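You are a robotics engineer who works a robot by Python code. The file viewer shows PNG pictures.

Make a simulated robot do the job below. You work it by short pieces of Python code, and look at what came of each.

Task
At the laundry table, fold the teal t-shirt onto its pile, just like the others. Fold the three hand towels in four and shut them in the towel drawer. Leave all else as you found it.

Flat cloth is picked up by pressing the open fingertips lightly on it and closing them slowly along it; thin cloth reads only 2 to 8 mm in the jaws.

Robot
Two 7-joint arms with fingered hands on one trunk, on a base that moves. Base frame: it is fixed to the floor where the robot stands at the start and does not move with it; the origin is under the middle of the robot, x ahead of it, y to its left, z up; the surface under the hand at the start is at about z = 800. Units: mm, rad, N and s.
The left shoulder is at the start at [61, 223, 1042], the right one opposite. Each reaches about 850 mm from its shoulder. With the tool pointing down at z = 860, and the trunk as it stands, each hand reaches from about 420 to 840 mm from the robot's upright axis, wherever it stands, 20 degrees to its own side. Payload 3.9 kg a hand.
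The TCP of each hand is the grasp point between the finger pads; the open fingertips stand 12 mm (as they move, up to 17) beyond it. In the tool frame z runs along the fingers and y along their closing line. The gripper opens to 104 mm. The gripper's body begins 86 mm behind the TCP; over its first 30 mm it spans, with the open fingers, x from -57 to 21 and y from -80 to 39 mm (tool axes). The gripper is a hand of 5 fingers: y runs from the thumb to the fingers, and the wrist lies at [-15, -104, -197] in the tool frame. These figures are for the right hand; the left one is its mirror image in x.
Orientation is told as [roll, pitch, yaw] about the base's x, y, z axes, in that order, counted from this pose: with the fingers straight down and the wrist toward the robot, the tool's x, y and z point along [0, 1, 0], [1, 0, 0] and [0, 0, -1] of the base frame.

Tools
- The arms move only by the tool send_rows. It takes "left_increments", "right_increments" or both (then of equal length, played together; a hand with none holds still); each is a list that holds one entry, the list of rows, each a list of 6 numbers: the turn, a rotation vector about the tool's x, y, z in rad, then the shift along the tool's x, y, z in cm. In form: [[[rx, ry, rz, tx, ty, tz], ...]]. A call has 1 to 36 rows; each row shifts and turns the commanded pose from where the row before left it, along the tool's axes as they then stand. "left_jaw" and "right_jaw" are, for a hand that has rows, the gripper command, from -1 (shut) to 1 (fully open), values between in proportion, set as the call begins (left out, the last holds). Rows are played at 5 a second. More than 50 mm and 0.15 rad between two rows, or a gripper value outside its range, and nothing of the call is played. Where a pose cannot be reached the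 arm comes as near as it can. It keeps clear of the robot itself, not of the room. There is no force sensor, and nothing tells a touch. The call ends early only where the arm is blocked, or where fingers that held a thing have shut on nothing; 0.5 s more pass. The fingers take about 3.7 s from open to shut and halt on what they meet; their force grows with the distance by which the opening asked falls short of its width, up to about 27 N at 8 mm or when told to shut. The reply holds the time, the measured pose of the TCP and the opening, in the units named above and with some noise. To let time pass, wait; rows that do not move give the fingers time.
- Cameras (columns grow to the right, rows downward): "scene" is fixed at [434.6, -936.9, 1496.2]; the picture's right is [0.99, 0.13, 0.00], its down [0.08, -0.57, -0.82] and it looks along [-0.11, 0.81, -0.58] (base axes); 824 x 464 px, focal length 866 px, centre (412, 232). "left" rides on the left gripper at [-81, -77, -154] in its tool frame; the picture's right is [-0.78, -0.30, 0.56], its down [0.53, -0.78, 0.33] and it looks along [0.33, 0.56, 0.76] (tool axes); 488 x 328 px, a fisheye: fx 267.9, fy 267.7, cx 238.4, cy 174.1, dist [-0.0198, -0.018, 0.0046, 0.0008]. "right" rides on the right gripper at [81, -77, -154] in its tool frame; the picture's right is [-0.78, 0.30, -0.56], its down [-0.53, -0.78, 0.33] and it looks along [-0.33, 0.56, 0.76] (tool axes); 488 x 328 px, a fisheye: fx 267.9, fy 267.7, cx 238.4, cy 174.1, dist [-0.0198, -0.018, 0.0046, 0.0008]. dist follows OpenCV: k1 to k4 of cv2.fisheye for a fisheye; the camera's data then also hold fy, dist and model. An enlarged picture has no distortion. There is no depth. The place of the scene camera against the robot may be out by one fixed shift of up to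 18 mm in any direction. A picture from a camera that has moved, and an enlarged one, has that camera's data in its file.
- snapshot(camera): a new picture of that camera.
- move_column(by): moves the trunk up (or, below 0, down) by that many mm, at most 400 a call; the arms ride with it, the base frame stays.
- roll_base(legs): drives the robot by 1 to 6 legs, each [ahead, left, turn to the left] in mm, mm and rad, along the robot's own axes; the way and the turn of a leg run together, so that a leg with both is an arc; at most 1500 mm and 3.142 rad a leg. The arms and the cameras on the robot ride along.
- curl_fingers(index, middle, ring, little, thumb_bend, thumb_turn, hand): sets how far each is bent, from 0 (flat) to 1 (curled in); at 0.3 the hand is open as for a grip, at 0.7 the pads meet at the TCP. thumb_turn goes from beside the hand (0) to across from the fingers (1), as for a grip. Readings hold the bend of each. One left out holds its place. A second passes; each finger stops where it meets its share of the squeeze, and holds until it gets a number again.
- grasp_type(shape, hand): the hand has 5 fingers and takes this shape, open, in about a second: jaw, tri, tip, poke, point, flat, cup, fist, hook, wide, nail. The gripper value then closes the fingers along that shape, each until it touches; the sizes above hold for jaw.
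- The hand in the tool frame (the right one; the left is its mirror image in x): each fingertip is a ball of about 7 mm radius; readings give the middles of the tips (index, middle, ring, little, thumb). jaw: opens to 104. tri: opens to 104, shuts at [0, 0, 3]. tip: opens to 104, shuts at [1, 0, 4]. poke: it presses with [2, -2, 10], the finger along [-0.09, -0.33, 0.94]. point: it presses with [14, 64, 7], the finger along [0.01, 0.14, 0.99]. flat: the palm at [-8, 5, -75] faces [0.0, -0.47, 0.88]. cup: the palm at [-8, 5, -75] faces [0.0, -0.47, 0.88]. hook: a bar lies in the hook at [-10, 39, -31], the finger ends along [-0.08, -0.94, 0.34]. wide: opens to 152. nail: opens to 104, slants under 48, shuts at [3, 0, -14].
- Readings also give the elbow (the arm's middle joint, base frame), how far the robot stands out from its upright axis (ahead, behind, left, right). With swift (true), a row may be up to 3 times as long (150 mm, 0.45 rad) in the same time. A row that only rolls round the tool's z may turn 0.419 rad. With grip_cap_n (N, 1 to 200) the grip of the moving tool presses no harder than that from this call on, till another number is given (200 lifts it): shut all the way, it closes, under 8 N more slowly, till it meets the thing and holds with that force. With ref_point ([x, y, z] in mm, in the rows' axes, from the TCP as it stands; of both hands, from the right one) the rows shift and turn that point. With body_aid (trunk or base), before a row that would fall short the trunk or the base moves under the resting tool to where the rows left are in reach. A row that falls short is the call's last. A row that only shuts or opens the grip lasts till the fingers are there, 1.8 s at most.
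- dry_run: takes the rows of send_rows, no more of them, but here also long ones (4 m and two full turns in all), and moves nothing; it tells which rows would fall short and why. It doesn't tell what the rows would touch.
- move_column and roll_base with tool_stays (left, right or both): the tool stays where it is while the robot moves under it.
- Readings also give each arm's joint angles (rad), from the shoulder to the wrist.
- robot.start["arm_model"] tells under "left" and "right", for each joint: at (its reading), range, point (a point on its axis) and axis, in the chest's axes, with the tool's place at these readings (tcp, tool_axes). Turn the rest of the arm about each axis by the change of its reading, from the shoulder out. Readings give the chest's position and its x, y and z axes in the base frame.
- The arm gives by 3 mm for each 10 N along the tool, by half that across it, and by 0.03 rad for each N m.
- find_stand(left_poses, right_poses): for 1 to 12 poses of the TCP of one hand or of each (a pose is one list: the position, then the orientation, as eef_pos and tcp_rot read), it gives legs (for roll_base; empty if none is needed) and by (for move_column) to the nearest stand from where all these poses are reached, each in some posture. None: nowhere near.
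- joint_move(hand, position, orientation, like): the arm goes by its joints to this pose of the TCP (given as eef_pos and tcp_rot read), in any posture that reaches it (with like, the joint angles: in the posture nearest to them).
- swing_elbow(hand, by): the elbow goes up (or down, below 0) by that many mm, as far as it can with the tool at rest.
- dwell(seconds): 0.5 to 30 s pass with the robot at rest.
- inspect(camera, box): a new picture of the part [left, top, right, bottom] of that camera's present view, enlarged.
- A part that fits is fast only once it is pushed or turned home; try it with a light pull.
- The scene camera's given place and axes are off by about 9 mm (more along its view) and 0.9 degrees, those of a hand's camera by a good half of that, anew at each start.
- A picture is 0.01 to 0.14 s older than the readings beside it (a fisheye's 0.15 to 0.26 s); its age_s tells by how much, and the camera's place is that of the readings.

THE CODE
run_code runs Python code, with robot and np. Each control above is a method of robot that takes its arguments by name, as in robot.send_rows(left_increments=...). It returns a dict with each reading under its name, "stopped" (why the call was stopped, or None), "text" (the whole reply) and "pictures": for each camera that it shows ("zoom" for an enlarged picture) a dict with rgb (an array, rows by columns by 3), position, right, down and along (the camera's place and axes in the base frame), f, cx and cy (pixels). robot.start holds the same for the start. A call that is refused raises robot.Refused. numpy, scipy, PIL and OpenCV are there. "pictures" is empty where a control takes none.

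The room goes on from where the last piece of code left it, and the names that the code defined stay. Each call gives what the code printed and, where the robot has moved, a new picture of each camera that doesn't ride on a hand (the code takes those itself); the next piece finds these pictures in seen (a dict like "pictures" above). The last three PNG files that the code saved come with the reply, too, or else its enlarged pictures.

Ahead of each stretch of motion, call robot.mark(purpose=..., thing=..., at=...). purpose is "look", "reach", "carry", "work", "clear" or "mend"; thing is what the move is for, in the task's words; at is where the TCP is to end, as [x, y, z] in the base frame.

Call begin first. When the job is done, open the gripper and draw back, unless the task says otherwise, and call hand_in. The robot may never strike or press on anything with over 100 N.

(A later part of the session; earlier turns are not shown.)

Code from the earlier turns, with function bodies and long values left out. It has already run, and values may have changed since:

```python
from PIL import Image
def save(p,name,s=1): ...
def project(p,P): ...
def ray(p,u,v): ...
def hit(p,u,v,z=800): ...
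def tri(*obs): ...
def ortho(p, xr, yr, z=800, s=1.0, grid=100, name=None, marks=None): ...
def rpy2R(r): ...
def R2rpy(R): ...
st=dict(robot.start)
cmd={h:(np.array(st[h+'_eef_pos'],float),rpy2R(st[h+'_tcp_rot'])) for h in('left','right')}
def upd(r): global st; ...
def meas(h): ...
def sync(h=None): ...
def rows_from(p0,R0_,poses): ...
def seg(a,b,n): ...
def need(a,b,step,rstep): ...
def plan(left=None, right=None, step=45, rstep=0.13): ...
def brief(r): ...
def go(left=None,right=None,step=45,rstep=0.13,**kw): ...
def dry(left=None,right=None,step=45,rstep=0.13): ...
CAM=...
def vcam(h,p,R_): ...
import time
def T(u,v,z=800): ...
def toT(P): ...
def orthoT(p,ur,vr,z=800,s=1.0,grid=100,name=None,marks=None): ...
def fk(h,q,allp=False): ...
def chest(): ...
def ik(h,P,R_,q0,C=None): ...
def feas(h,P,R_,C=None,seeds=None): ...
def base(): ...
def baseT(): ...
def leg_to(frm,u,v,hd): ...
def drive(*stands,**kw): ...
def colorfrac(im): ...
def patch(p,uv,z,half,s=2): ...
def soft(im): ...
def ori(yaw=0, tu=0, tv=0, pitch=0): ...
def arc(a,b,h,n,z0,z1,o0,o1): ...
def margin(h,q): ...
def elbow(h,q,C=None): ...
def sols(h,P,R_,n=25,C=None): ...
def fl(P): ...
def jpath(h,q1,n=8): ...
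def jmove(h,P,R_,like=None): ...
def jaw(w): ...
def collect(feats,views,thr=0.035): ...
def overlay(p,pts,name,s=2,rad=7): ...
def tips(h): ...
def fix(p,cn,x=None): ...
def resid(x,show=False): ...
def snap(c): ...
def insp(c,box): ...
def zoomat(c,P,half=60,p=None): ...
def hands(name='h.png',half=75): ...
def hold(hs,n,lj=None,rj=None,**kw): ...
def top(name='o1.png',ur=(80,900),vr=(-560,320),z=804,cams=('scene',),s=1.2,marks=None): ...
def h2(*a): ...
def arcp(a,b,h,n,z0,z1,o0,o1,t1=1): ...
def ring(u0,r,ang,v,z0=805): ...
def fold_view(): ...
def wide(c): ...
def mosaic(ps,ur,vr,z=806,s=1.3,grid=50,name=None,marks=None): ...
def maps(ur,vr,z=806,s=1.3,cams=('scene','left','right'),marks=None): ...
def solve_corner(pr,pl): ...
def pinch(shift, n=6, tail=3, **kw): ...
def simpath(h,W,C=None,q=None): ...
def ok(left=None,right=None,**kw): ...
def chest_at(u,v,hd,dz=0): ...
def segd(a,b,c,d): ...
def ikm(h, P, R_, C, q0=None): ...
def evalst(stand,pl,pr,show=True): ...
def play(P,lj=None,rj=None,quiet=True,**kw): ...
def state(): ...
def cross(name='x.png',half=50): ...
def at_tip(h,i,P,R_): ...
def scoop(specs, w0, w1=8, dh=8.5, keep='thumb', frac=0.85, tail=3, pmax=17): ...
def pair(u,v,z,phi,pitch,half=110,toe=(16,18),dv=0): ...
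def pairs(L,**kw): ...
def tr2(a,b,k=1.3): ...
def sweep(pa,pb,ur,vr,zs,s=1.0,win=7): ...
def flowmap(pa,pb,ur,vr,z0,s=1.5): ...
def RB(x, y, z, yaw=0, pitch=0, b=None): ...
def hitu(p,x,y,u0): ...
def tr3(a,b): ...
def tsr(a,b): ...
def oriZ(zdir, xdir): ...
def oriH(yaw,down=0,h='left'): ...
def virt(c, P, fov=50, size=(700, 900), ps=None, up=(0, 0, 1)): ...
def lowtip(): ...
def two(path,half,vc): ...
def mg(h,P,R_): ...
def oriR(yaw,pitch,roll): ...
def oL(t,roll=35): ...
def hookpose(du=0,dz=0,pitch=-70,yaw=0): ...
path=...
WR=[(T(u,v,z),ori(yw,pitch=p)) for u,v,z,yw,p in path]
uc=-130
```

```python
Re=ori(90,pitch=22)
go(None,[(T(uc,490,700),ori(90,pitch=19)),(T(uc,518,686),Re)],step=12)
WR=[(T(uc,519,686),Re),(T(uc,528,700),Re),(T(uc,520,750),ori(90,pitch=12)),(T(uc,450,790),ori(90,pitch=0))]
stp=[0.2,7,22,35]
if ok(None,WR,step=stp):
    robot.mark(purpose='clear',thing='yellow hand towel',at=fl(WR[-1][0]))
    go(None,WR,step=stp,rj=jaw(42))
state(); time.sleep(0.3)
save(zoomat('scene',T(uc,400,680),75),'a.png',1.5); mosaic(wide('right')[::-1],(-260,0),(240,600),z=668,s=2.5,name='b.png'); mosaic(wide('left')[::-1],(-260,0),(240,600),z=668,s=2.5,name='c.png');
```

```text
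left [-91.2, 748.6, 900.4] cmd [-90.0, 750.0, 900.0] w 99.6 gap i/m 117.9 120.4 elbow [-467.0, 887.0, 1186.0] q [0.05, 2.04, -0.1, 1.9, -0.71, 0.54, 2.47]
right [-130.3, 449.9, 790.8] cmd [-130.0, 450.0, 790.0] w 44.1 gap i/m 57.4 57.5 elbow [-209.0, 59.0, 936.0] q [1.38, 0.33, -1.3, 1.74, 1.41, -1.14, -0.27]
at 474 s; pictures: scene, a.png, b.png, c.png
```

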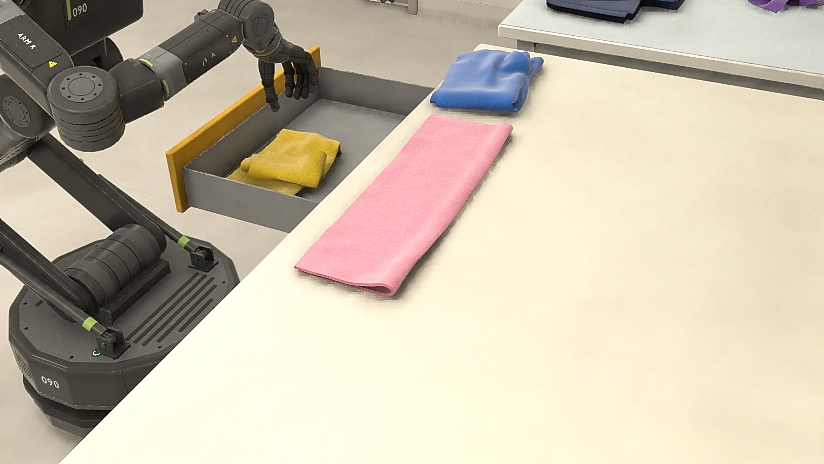

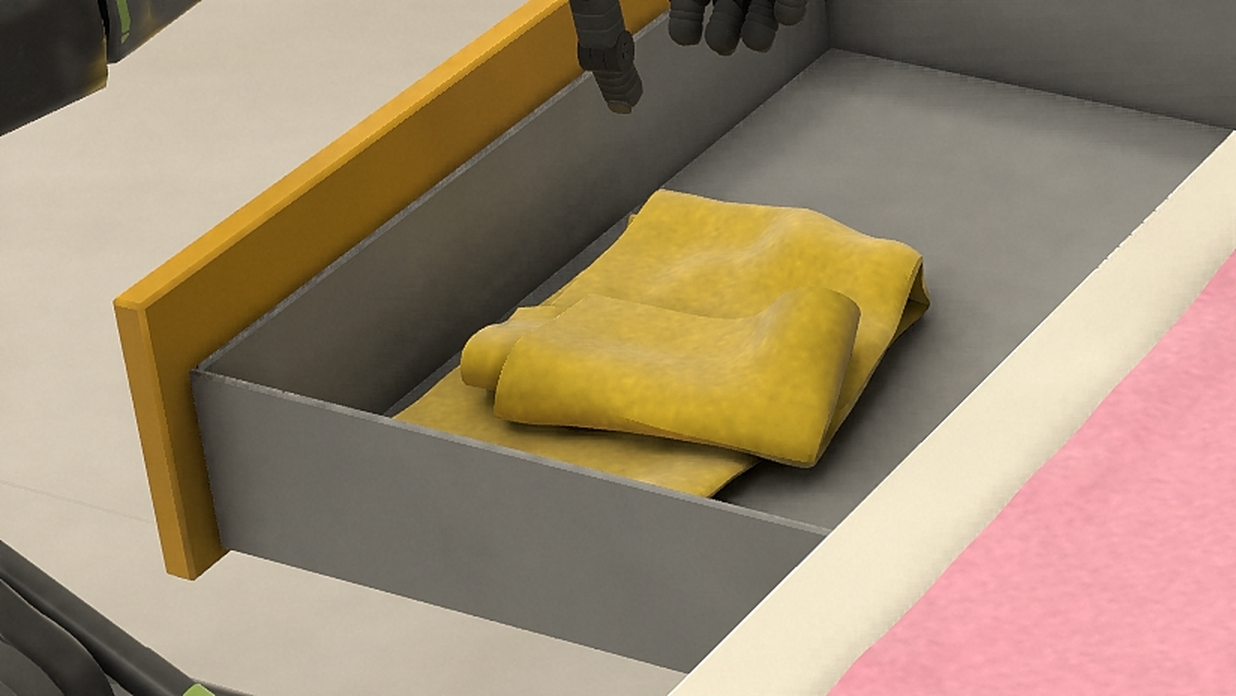

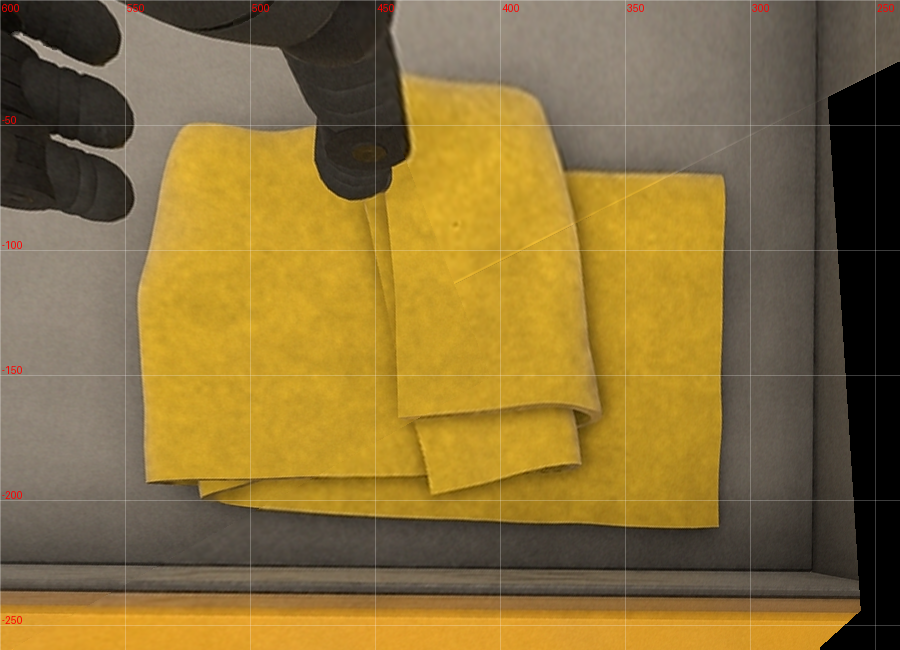

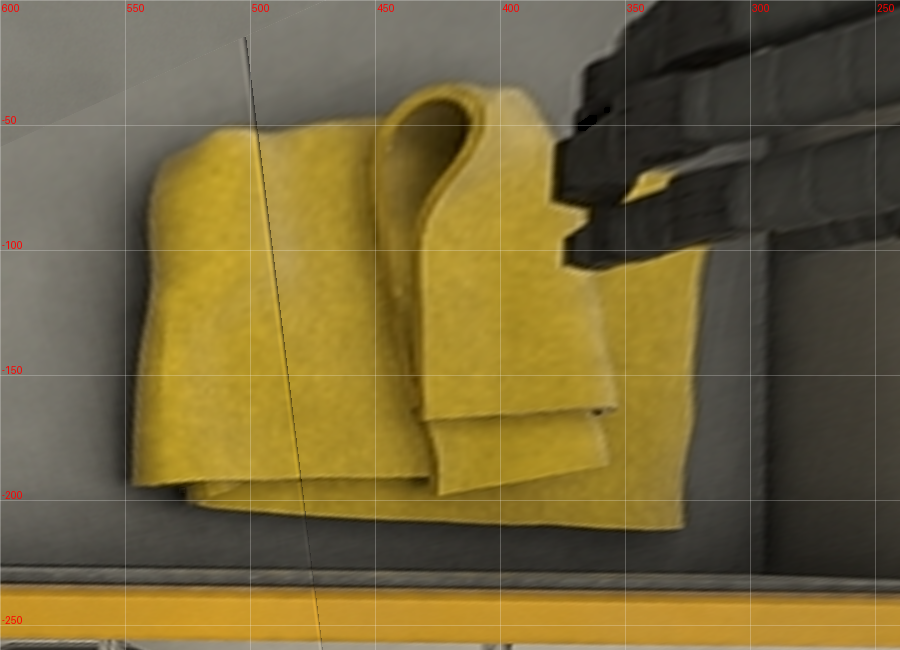

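```python
Rb=ori(90,pitch=0)
WR=[(T(-122,478,730),Rb),(T(-122,470,682),Rb),(T(-128,400,681),Rb),(T(-140,322,682),Rb),(T(-140,325,720),Rb),(T(-130,400,800),Rb)]
stp=[14,16,14,14,16,35]
if ok(None,WR,step=stp):
    robot.mark(purpose='mend',thing='yellow hand towel',at=fl(WR[3][0]))
    go(None,WR,step=stp,rj=jaw(4))
state(); time.sleep(0.3)
save(zoomat('scene',T(uc,400,680),75),'a.png',1.5); mosaic(wide('right')[::-1],(-260,0),(240,600),z=664,s=2.5,name='b.png'); mosaic(wide('left')[::-1],(-260,0),(240,600),z=664,s=2.5,name='c.png');
```

```text
left [-91.2, 748.9, 900.0] cmd [-90.0, 750.0, 900.0] w 99.6 gap i/m 117.9 120.4 elbow [-467.0, 887.0, 1186.0] q [0.05, 2.04, -0.1, 1.9, -0.71, 0.55, 2.47]
right [-129.3, 400.7, 800.2] cmd [-130.0, 400.0, 800.0] w 3.4 gap i/m 19.3 22.0 elbow [-222.0, 16.0, 943.0] q [1.39, 0.47, -1.27, 1.82, 1.48, -1.16, -0.32]
at 480 s; pictures: scene, a.png, b.png, c.png
```

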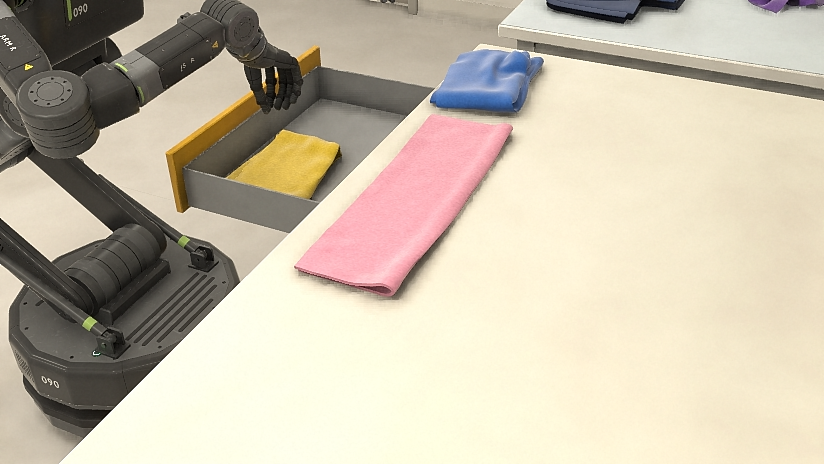

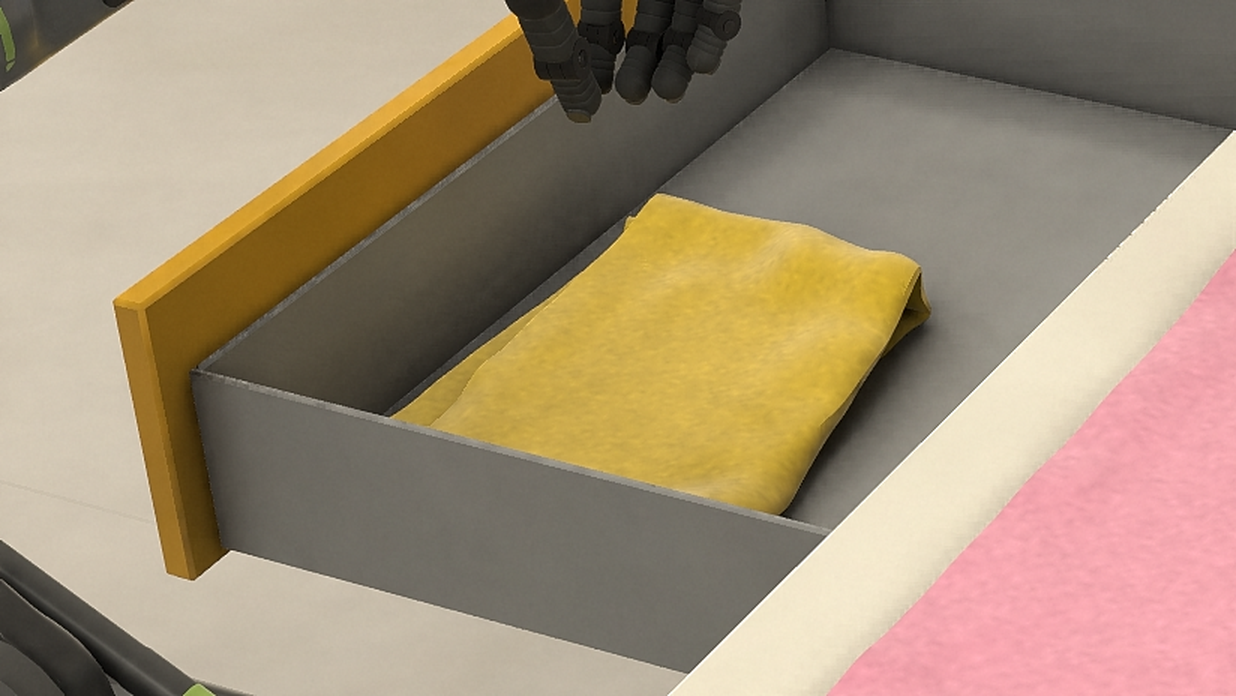

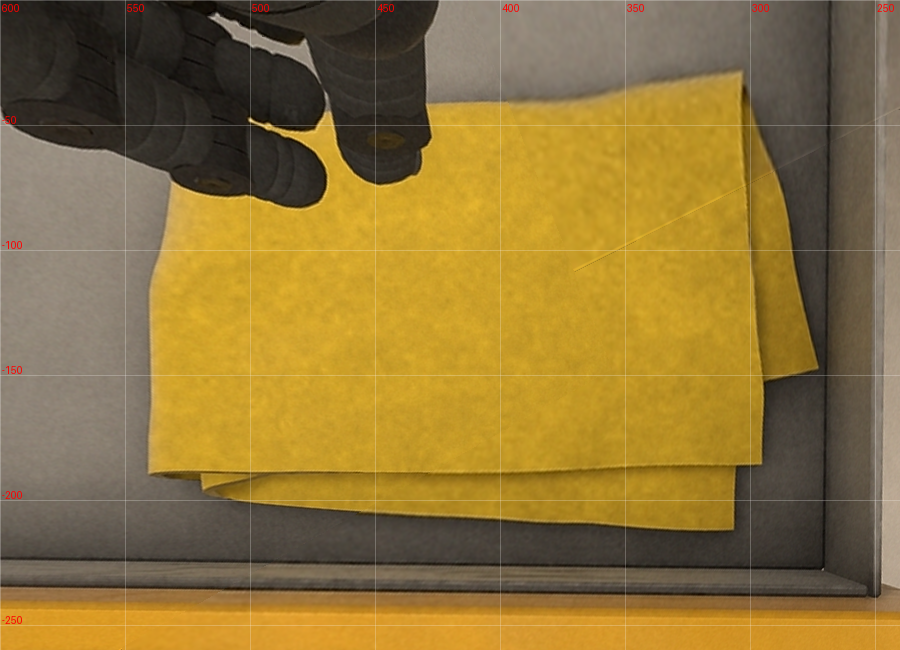

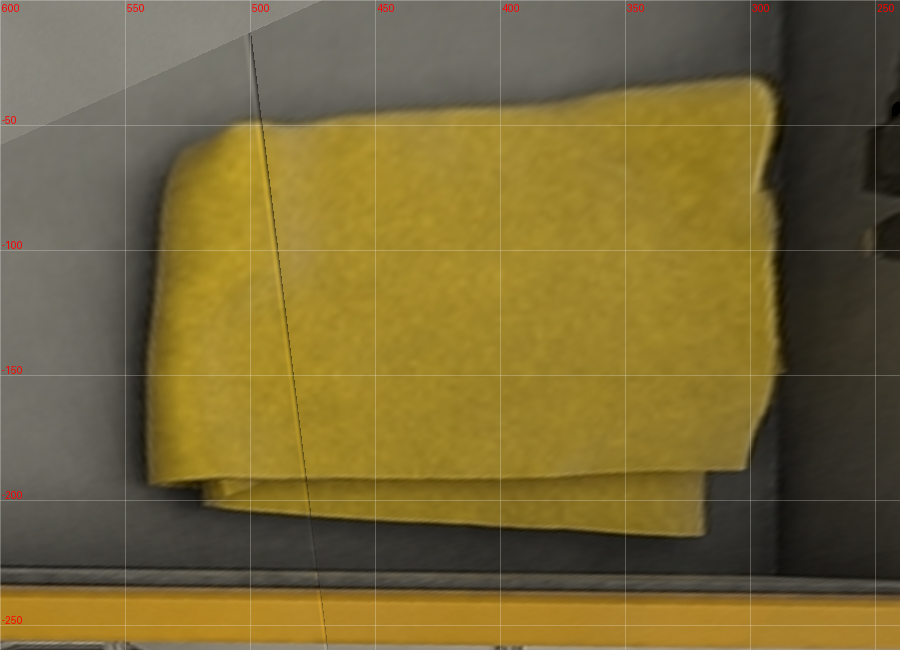

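```python
TIPL=np.array([-14,64,7.])
def ptL(u,v,z,yaw=-80,pitch=-10):
    R_=ori(yaw,pitch=pitch); return (T(u,v,z)-R_@TIPL,R_)
WL=[(T(-110,560,880),ori(-60,pitch=-8)),ptL(-128,300,760),ptL(-130,286,680)]
WR=[(T(-110,200,880),ori(75)),(T(-90,40,930),ori(60)),(T(-90,30,935),ori(60))]
print(ok(WL+[ptL(-130,286,652),ptL(-190,296,652)],WR+WR[-1:]*2,step=40))
evalst(tuple(baseT().round()),ptL(-130,286,652),WR[-1])
try: print(simpath('left',plan(WL+[ptL(-130,286,652)],None,40)['left']))
except Exception as e: print('sim',e)
```

```text
18 rows: ['left hand would fall short: row 12, 13, 14, 15, 16, 17, 18 (row 12: joint 1, 2 at its end (1 is at the shoulder); short by 17.0 mm and 0.017 rad; another posture of the arm reaches the last pose; with body_aid the robot looks for a place from which the rows are in reach)']
False
(np.float64(-565.0), np.float64(371.0), np.float64(-0.0)) l e0 m0.43(j3) q4 1.72 elb[-209, 729, 995] r e0 m0.72(j6) q4 1.71 elb[-407, -164, 1059] gap 432
left [-94. 712. 896.] err 0.0 0.0 q [-0.04  2.06 -0.01  1.95 -0.71  0.51  2.46] elbow [-452.  887. 1187.] wrist [-181.  804. 1080.]
left [-98. 674. 892.] err 0.0 0.0 q [-0.13  2.08  0.09  2.   -0.7   0.47  2.44] elbow [-436.  882. 1190.] wrist [-177.  775. 1075.]
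left [-102.  636.  888.] err 0.0 0.0 q [-0.23  2.12  0.2   2.04 -0.68  0.44  2.42] elbow [-417.  875. 1193.] wrist [-173.  744. 1071.]
left [-106.  598.  884.] err 0.0 0.0 q [-0.34  2.17  0.31  2.07 -0.66  0.4   2.4 ] elbow [-395.  865. 1197.] wrist [-168.  713. 1066.]
left [-110.  560.  880.] err 0.0 0.0 q [-0.44  2.22  0.41  2.08 -0.63  0.37  2.37] elbow [-371.  852. 1199.] wrist [-162.  681. 1061.]
left [-113.  528.  859.] err 0.0 0.0 q [-0.56  2.29  0.49  2.09 -0.63  0.29  2.35] elbow [-341.  837. 1194.] wrist [-158.  652. 1039.]
left [-115.  495.  839.] err 0.0 0.0 q [-0.68  2.36  0.56  2.08 -0.63  0.22  2.34] elbow [-311.  819. 1187.] wrist [-154.  623. 1018.]
left [-118.  463.  818.] err 0.0 0.0 q [-0.79  2.44  0.62  2.06 -0.63  0.16  2.32] elbow [-283.  798. 1176.] wrist [-149.  594.  996.]
left [-120.  430.  797.] err 0.0 0.0 q [-0.89  2.53  0.68  2.03 -0.64  0.12  2.31] elbow [-256.  775. 1162.] wrist [-144.  564.  975.]
left [-123.  398.  776.] err 0.0 0.0 q [-1.06  2.55  0.85  1.97 -1.18  0.18  2.76] elbow [-236.  768. 1120.] wrist [-139.  534.  953.]
left [-125.  366.  756.] err 22.3 0.043 q [-1.13  2.55  0.89  1.98 -1.3   0.15  2.81] elbow [-231.  768. 1102.] wrist [-147.  527.  939.]
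left [-126.  361.  729.] err 39.7 0.059 q [-1.13  2.55  0.82  2.   -1.39  0.07  2.87] elbow [-231.  769. 1101.] wrist [-154.  536.  922.]
left [-127.  356.  702.] err 58.9 0.067 q [-1.13  2.55  0.76  2.   -1.52  0.01  2.98] elbow [-231.  769. 1100.] wrist [-159.  546.  908.]
left [-127.  352.  676.] err 79.2 0.072 q [-1.13  2.55  0.72  2.01 -1.02 -0.04  2.46] elbow [-232.  770. 1099.] wrist [-166.  554.  897.]
left [-127.  352.  648.] err 98.4 0.071 q [-1.13  2.55  0.67  2.01 -1.21 -0.07  2.63] elbow [-232.  770. 1098.] wrist [-170.  563.  886.]
None
at 480 s; pictures: scene
```

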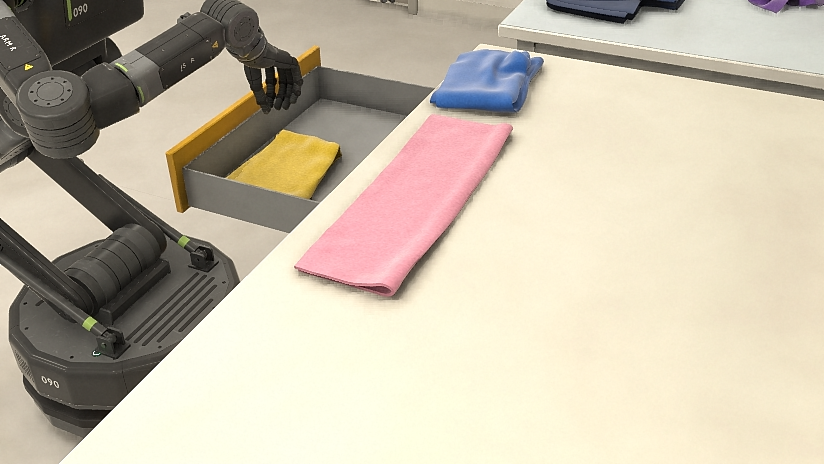

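```python
state(); print(baseT())
ps=snap('scene'); save(ps,'a.png',1.6)
pl=snap('left'); pr=snap('right')
Image.fromarray(np.hstack([pl['rgb'],pr['rgb']]).astype('uint8')).resize((1708,574),Image.LANCZOS).save('b.png')
mosaic(wide('right')[::-1],(-300,200),(200,800),z=655,s=1.6,name='c.png')
```

```text
left [-91.2, 748.9, 900.0] cmd [-90.0, 750.0, 900.0] w 99.6 gap i/m 117.9 120.4 elbow [-467.0, 887.0, 1186.0] q [0.05, 2.04, -0.1, 1.9, -0.71, 0.55, 2.47]
right [-129.3, 400.7, 800.2] cmd [-130.0, 400.0, 800.0] w 3.4 gap i/m 19.3 22.0 elbow [-222.0, 16.0, 943.0] q [1.39, 0.47, -1.27, 1.82, 1.48, -1.16, -0.32]
[-5.64738062e+02  3.70575136e+02 -1.60621192e-01]
at 480 s; pictures: a.png, b.png, c.png
```

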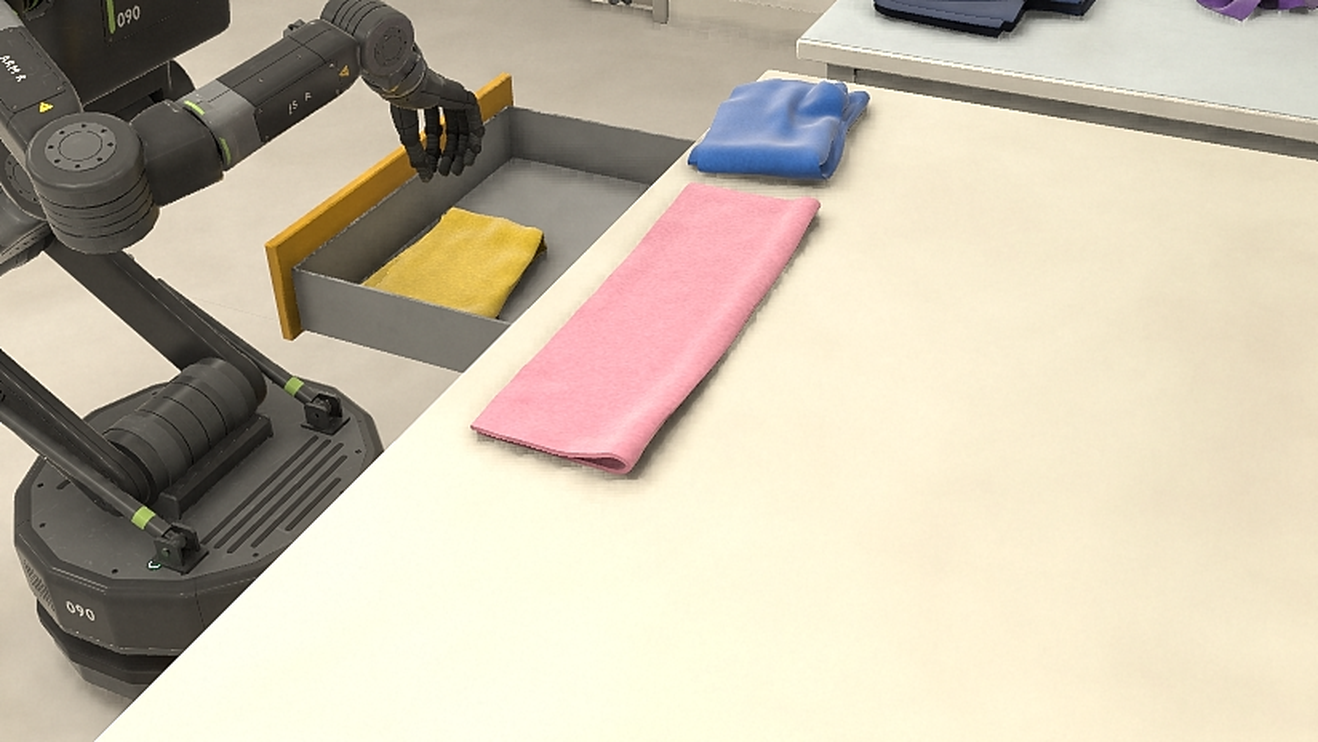

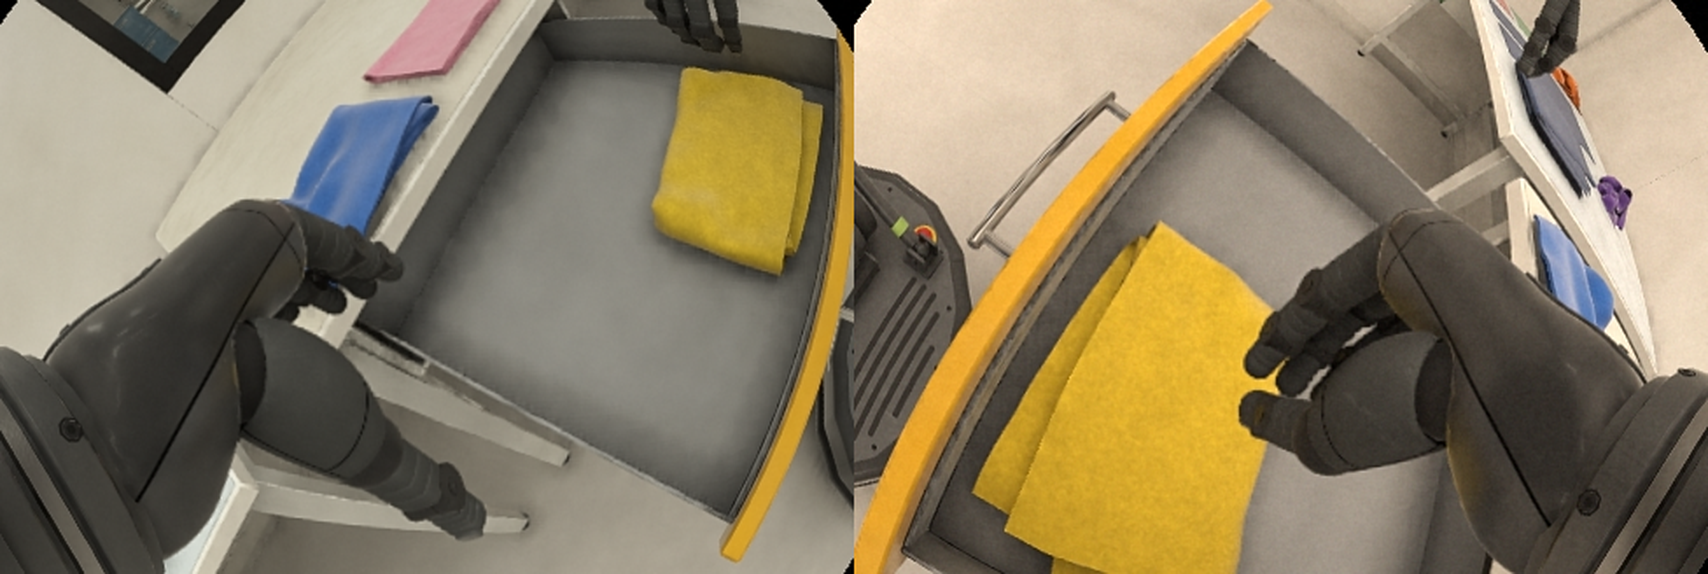

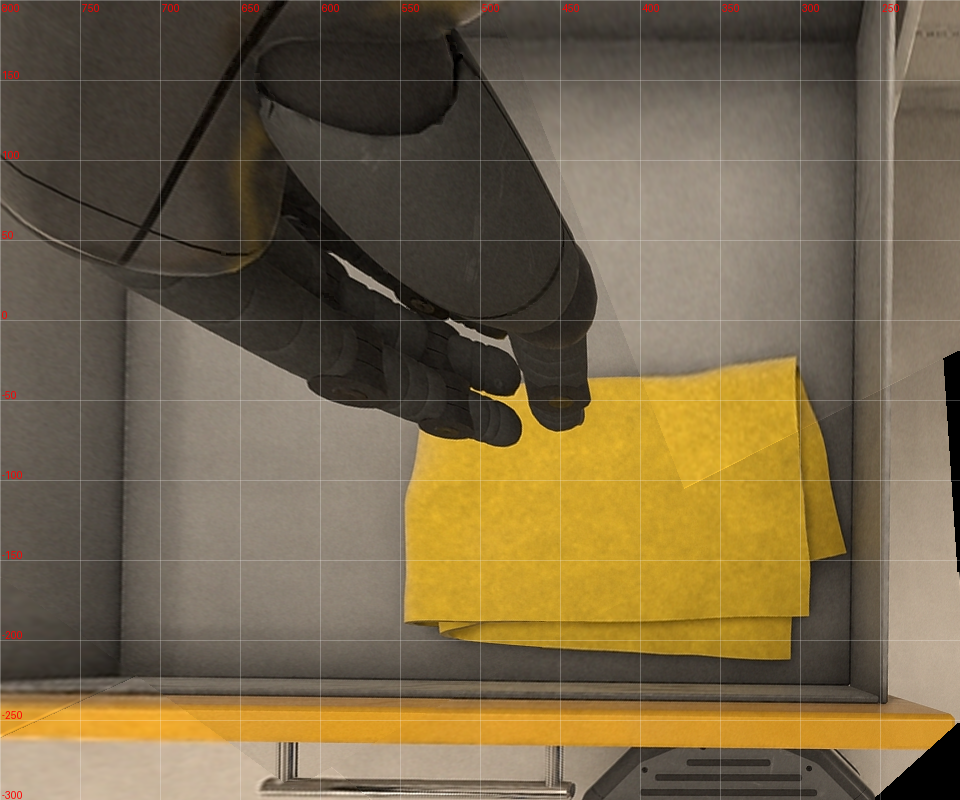

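```python
print(TIPL)
q0=np.array([1.7,1.0,-1.6,1.8,1.6,-1.1,0])
W=[ptL(-110,420,880),ptL(-125,300,760),ptL(-128,288,680),ptL(-128,288,652),ptL(-190,296,652),ptL(-190,310,760)]
simpath('left',W,q=q0)
print(ok(None,[(T(-120,330,880),ori(90)),(T(-90,30,935),ori(90))]))
for P,R_ in W[3:5]:
    cs=np.array([[x,y,z] for x in(-27,58) for y in(-52,70) for z in(-129,-30)])
    print(np.array([toT(P+R_@c) for c in cs]).round())
    print('cam',toT(P+R_@CAM['left']['pos']).round())
save(virt('right',T(-130,300,655),fov=50,size=(900,700)),'a.png')
save(virt('left',T(-130,380,655),fov=30,size=(900,700)),'b.png')
```

```text
[-14.  64.   7.]
left [-107.  486.  876.] err 0.0 0.0 q [ 1.61  0.98 -1.36  1.94  1.92 -0.95 -0.55] elbow [-306.  857. 1018.] wrist [-116.  623. 1052.]
left [-122.  366.  756.] err 0.0 0.0 q [ 1.41  0.66 -1.5   1.9   1.45 -0.72 -0.25] elbow [-249.  782.  952.] wrist [-131.  503.  932.]
left [-125.  354.  676.] err 0.0 0.0 q [ 1.27  0.59 -1.57  1.77  1.36 -0.6  -0.31] elbow [-254.  763.  912.] wrist [-134.  491.  852.]
left [-125.  354.  648.] err 0.0 0.0 q [ 1.23  0.58 -1.59  1.72  1.36 -0.56 -0.37] elbow [-257.  758.  900.] wrist [-134.  491.  824.]
left [-187.  362.  648.] err 0.0 0.0 q [ 1.12  0.66 -1.55  1.94  1.07 -0.6  -0.14] elbow [-287.  783.  882.] wrist [-196.  499.  824.]
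left [-187.  376.  756.] err 0.0 0.0 q [ 1.3   0.75 -1.45  2.14  1.23 -0.77 -0.04] elbow [-276.  806.  934.] wrist [-196.  513.  932.]
True
[[-165.  422.  766.]
 [-162.  405.  668.]
 [-144.  303.  787.]
 [-141.  286.  689.]
 [ -81.  436.  766.]
 [ -78.  419.  668.]
 [ -60.  318.  787.]
 [ -57.  301.  689.]]
cam [-223.  441.  786.]
[[-227.  430.  766.]
 [-224.  413.  668.]
 [-206.  311.  787.]
 [-203.  294.  689.]
 [-143.  444.  766.]
 [-140.  427.  668.]
 [-122.  326.  787.]
 [-119.  309.  689.]]
cam [-285.  449.  786.]
at 480 s; pictures: scene, a.png, b.png
```

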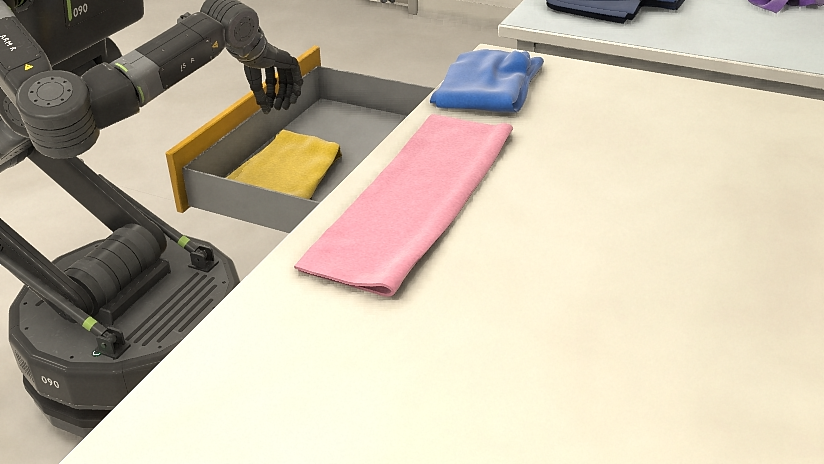

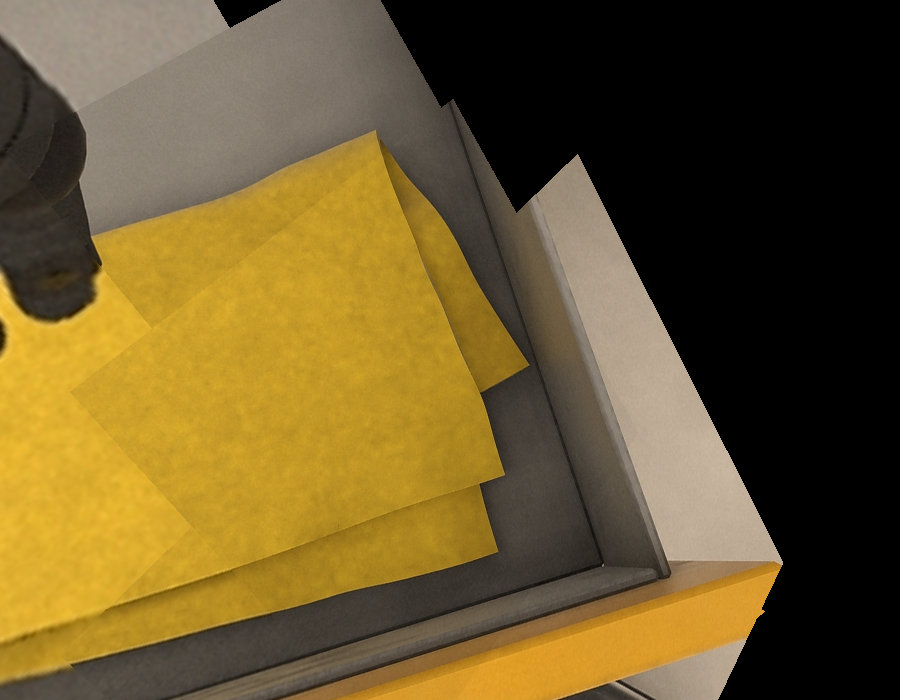

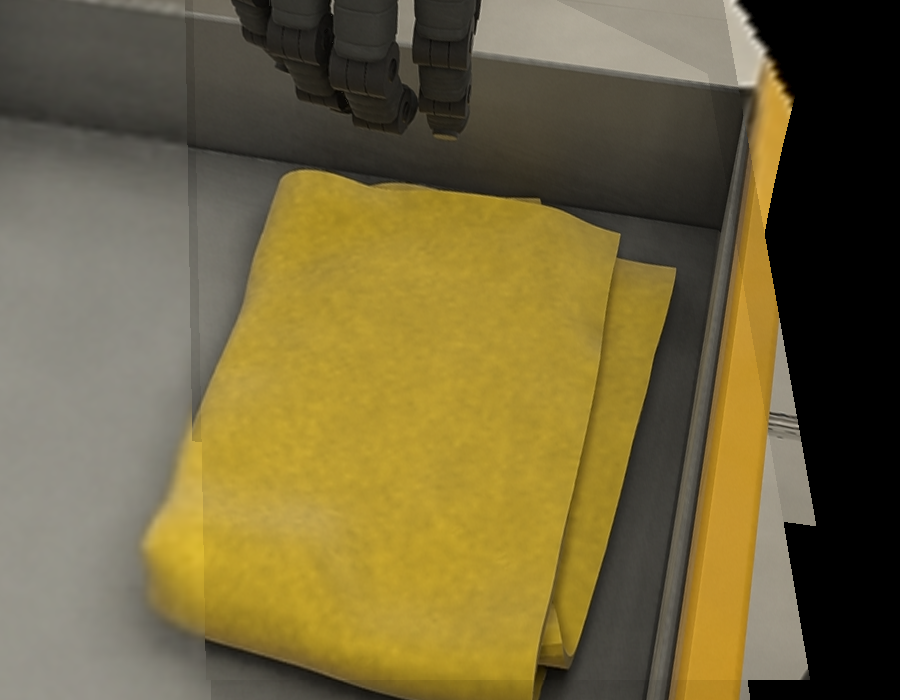

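```python
robot.mark(purpose='mend',thing='yellow hand towel',at=fl(T(-135,347,660)))
r=upd(robot.curl_fingers(hand='right',index=0,middle=0,ring=0,little=0,thumb_bend=0.3,thumb_turn=1))
print(st['right_fingertips'])
TH_=np.array(st['right_fingertips'][4])
Rt=ori(90,tu=-10,pitch=-3)
def thR(u,v,z): return (T(u,v,z+7)-Rt@TH_,Rt)
for a in [(-134,288,652),(-188,297,652)]:
    P,R_=thR(*a); print('tcp',toT(P).round(),'cam',toT(P+R_@CAM['right']['pos']).round(),[toT(P+R_@np.array(t)).round().tolist() for t in st['right_fingertips']])
W=[thR(-134,292,735),thR(-134,288,652),thR(-188,297,652),thR(-188,300,760)]
print(ok(None,W)); simpath('right',W)
```

```text
[[7.7, 61.7, 2.2], [-9.9, 61.5, 4.4], [-29.9, 62.4, 0.4], [-46.7, 57.4, -20.0], [0.1, -59.3, 2.0]]
tcp [-133.  347.  664.] cam [-187.  262.  826.] [[-140.0, 409.0, 666.0], [-123.0, 409.0, 661.0], [-103.0, 409.0, 662.0], [-83.0, 403.0, 679.0], [-134.0, 288.0, 659.0]]
tcp [-187.  356.  664.] cam [-241.  271.  826.] [[-194.0, 418.0, 666.0], [-177.0, 418.0, 661.0], [-157.0, 418.0, 662.0], [-137.0, 412.0, 679.0], [-188.0, 297.0, 659.0]]
True
right [-133.  351.  747.] err 0.0 0.0 q [ 1.24  0.58 -1.23  1.71  1.67 -1.15 -0.55] elbow [-254.  -14.  911.] wrist [-85. 236. 933.]
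right [-133.  347.  664.] err 0.0 0.0 q [ 1.11  0.55 -1.27  1.59  1.62 -1.05 -0.71] elbow [-270.   -6.  877.] wrist [-85. 232. 850.]
right [-187.  356.  664.] err 0.0 0.0 q [ 1.06  0.61 -1.31  1.8   1.5  -0.99 -0.55] elbow [-286.  -23.  871.] wrist [-139.  241.  850.]
right [-187.  359.  772.] err 0.0 0.0 q [ 1.24  0.64 -1.23  1.95  1.6  -1.13 -0.35] elbow [-262.  -29.  916.] wrist [-139.  244.  958.]
at 482 s; pictures: scene
```

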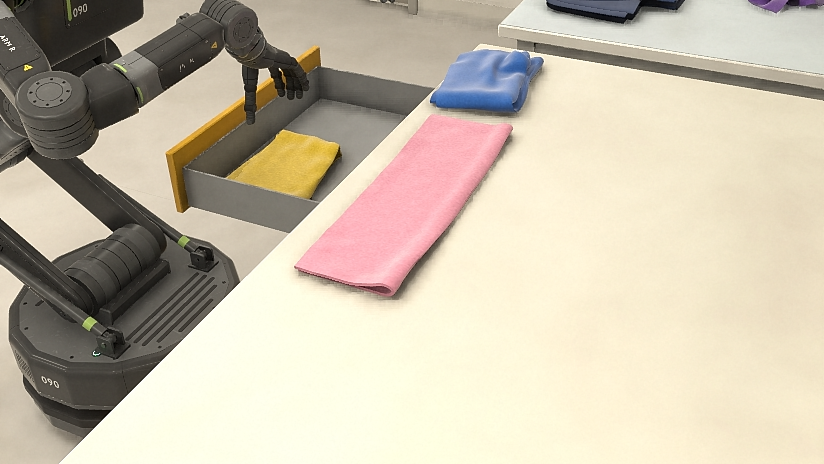

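```python
r=go(right=[thR(-134,296,735)],step=25)
print(st['right_fingertips']); print([l for l in r['text'].split('\n') if l.startswith('right')])
time.sleep(0.4)
p=snap('right'); save(p,'a.png',2)
mosaic(wide('right')[::-1],(-300,50),(200,550),z=652,s=2.2,name='c.png')
```

```text
[[11.5, 94.3, -21.3], [-10.1, 102.7, -17.7], [-33.3, 97.7, -24.2], [-49.3, 64.5, -25.1], [0.3, -59.9, 1.1]]
['right_eef_pos: [-22.2, 378.5, 747.6]', 'right_tcp_rot: [0.171, -0.054, 1.262]', 'right_gripper_width: 141.0', 'right_shape: fingers', 'right_bend: [0.02, 0.03, 0.0, 0.17, 0.32, 1.0]', 'right_fingertips: [[11.5, 94.3, -21.3], [-10.1, 102.7, -17.7], [-33.3, 97.7, -24.2], [-49.3, 64.5, -25.1], [0.3, -59.9, 1.1]]', 'right_joint angles: [1.258, 0.578, -1.253, 1.721, 1.669, -1.127, -0.543]', 'right_elbow: [-245.0, 60.0, 915.0]', "right joints allow a turn about the tool's z of: [3.142, -2.618]"]
at 483 s; pictures: scene, a.png, c.png
```

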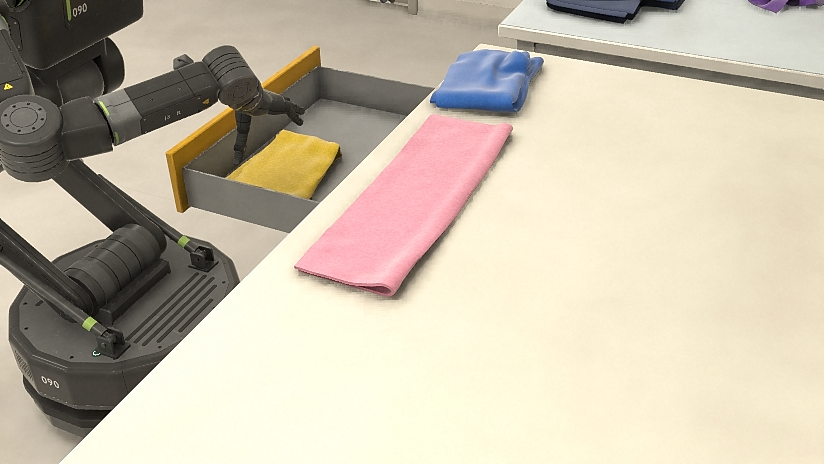

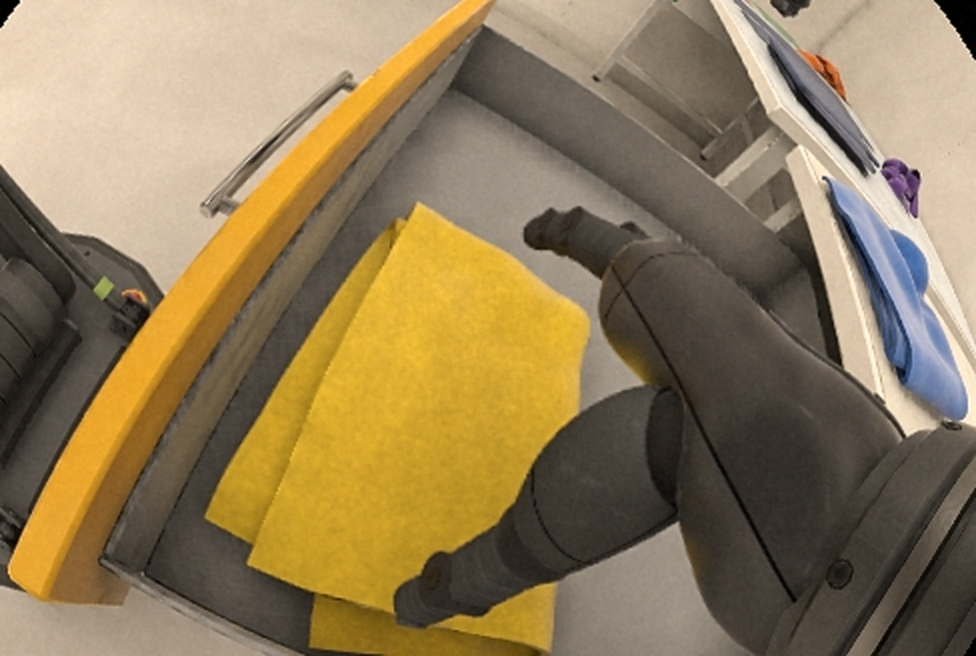

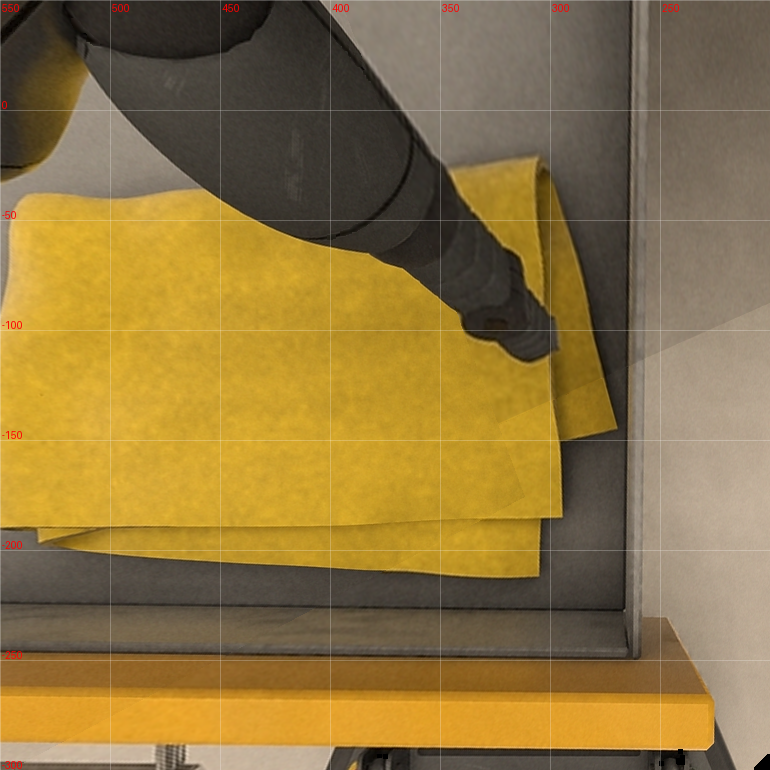

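```python
TH_=np.array([0.2,-59.8,1.3])
robot.mark(purpose='work',thing='yellow hand towel',at=fl(thR(-132,286,650)[0]))
r=go(right=[thR(-132,287,675),thR(-132,286,656),thR(-132,286,650.5)],step=[30,12,4])
print(toT(meas('right')[0]).round(1),toT(cmd['right'][0]).round(1),st['right_fingertips'][4],st['right_bend'],toT(tips('right')[4]).round(1))
time.sleep(0.4)
p=snap('right'); save(p,'a.png',2)
save(zoomat('right',tips('right')[4],55),'b.png')
```

```text
[-130.7  345.8  661.9] [-131.   345.7  661.8] [0.0, -58.9, 2.0] [0.0, 0.0, 0.0, 0.0, 0.32, 1.0] [-131.7  287.1  656.9]
at 485 s; pictures: scene, a.png, b.png
```

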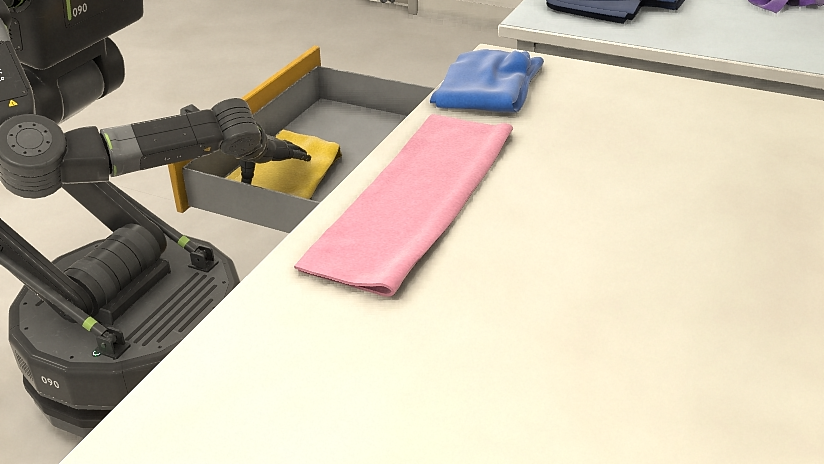

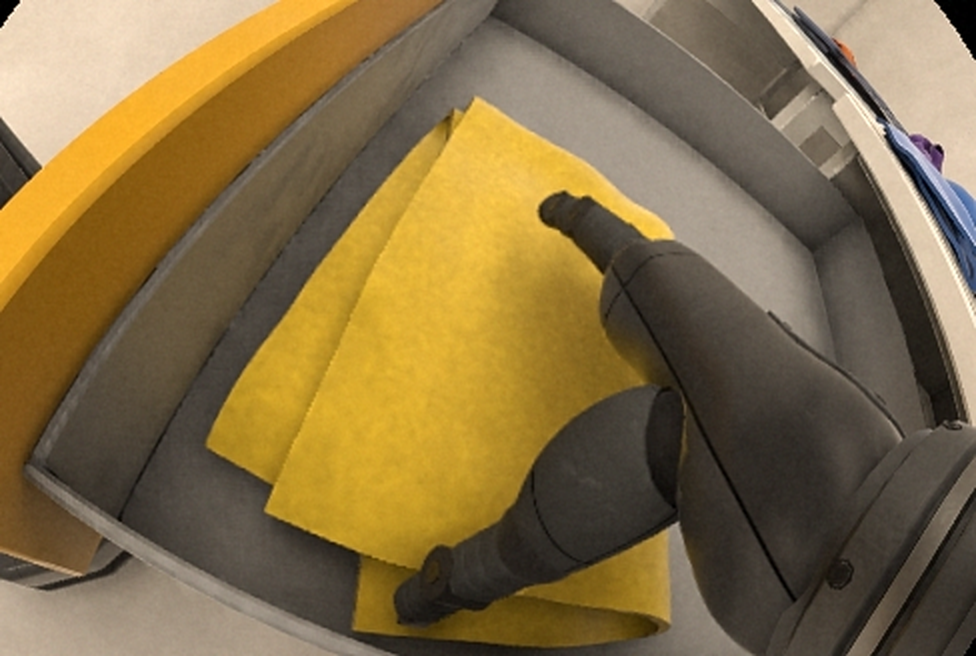

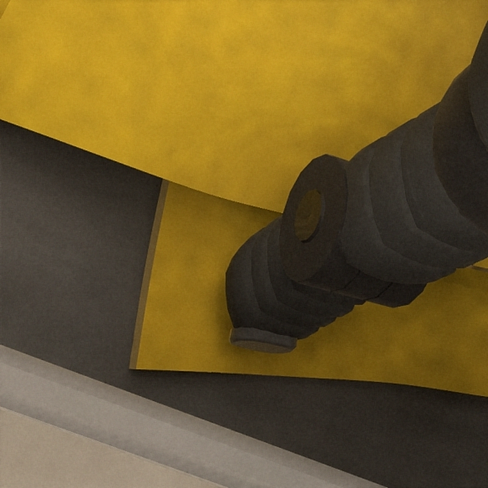

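```python
r=go(right=[thR(-133,286,647.5)],step=3)
print(toT(meas('right')[0]).round(1),toT(cmd['right'][0]).round(1),st['right_fingertips'][4],st['right_bend'],toT(tips('right')[4]).round(1))
time.sleep(0.4)
save(zoomat('right',tips('right')[4],55),'b.png')
```

```text
[-131.8  346.1  660.1] [-132.   345.7  658.8] [0.2, -60.1, 1.3] [0.0, 0.0, 0.0, 0.0, 0.32, 1.0] [-132.8  286.1  655.9]
at 485 s; pictures: scene, b.png
```

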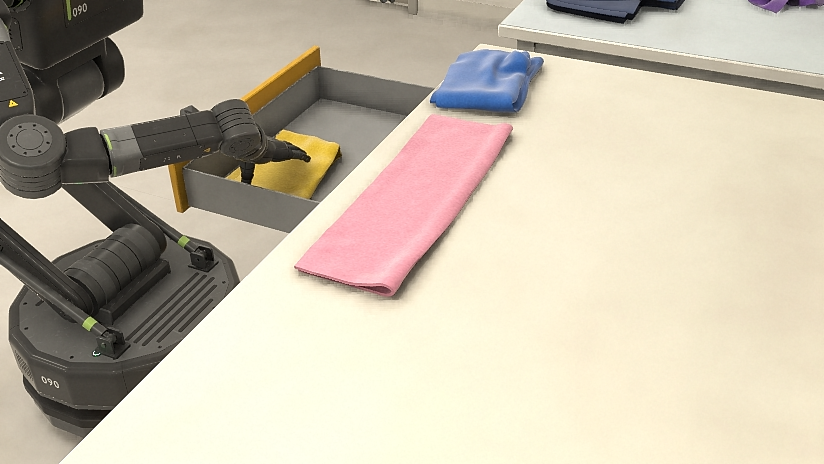

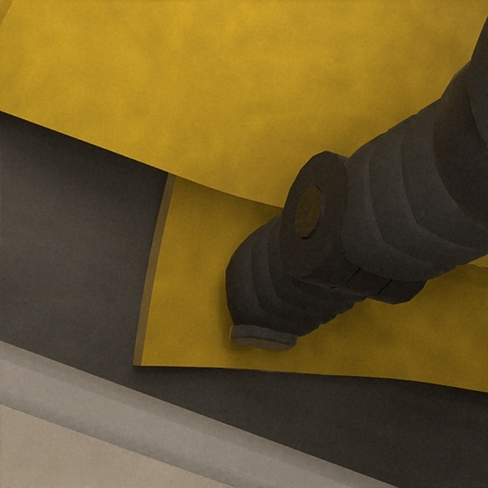

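```python
robot.mark(purpose='work',thing='yellow hand towel',at=fl(thR(-184,293,647.5)[0]))
r=go(right=[thR(-184,293,647.3)],step=9)
print(toT(meas('right')[0]).round(1),toT(cmd['right'][0]).round(1),toT(tips('right')[4]).round(1))
time.sleep(0.4)
p=snap('right'); save(p,'a.png',2)
mosaic(wide('right')[::-1],(-300,50),(200,600),z=655,s=2.0,name='c.png')
save(virt('left',T(-130,380,655),fov=30,size=(900,700)),'b.png')
```

```text
[-183.2  352.9  659.1] [-183.   352.7  658.6] [-183.6  291.5  654.8]
at 487 s; pictures: scene, a.png, c.png, b.png
```

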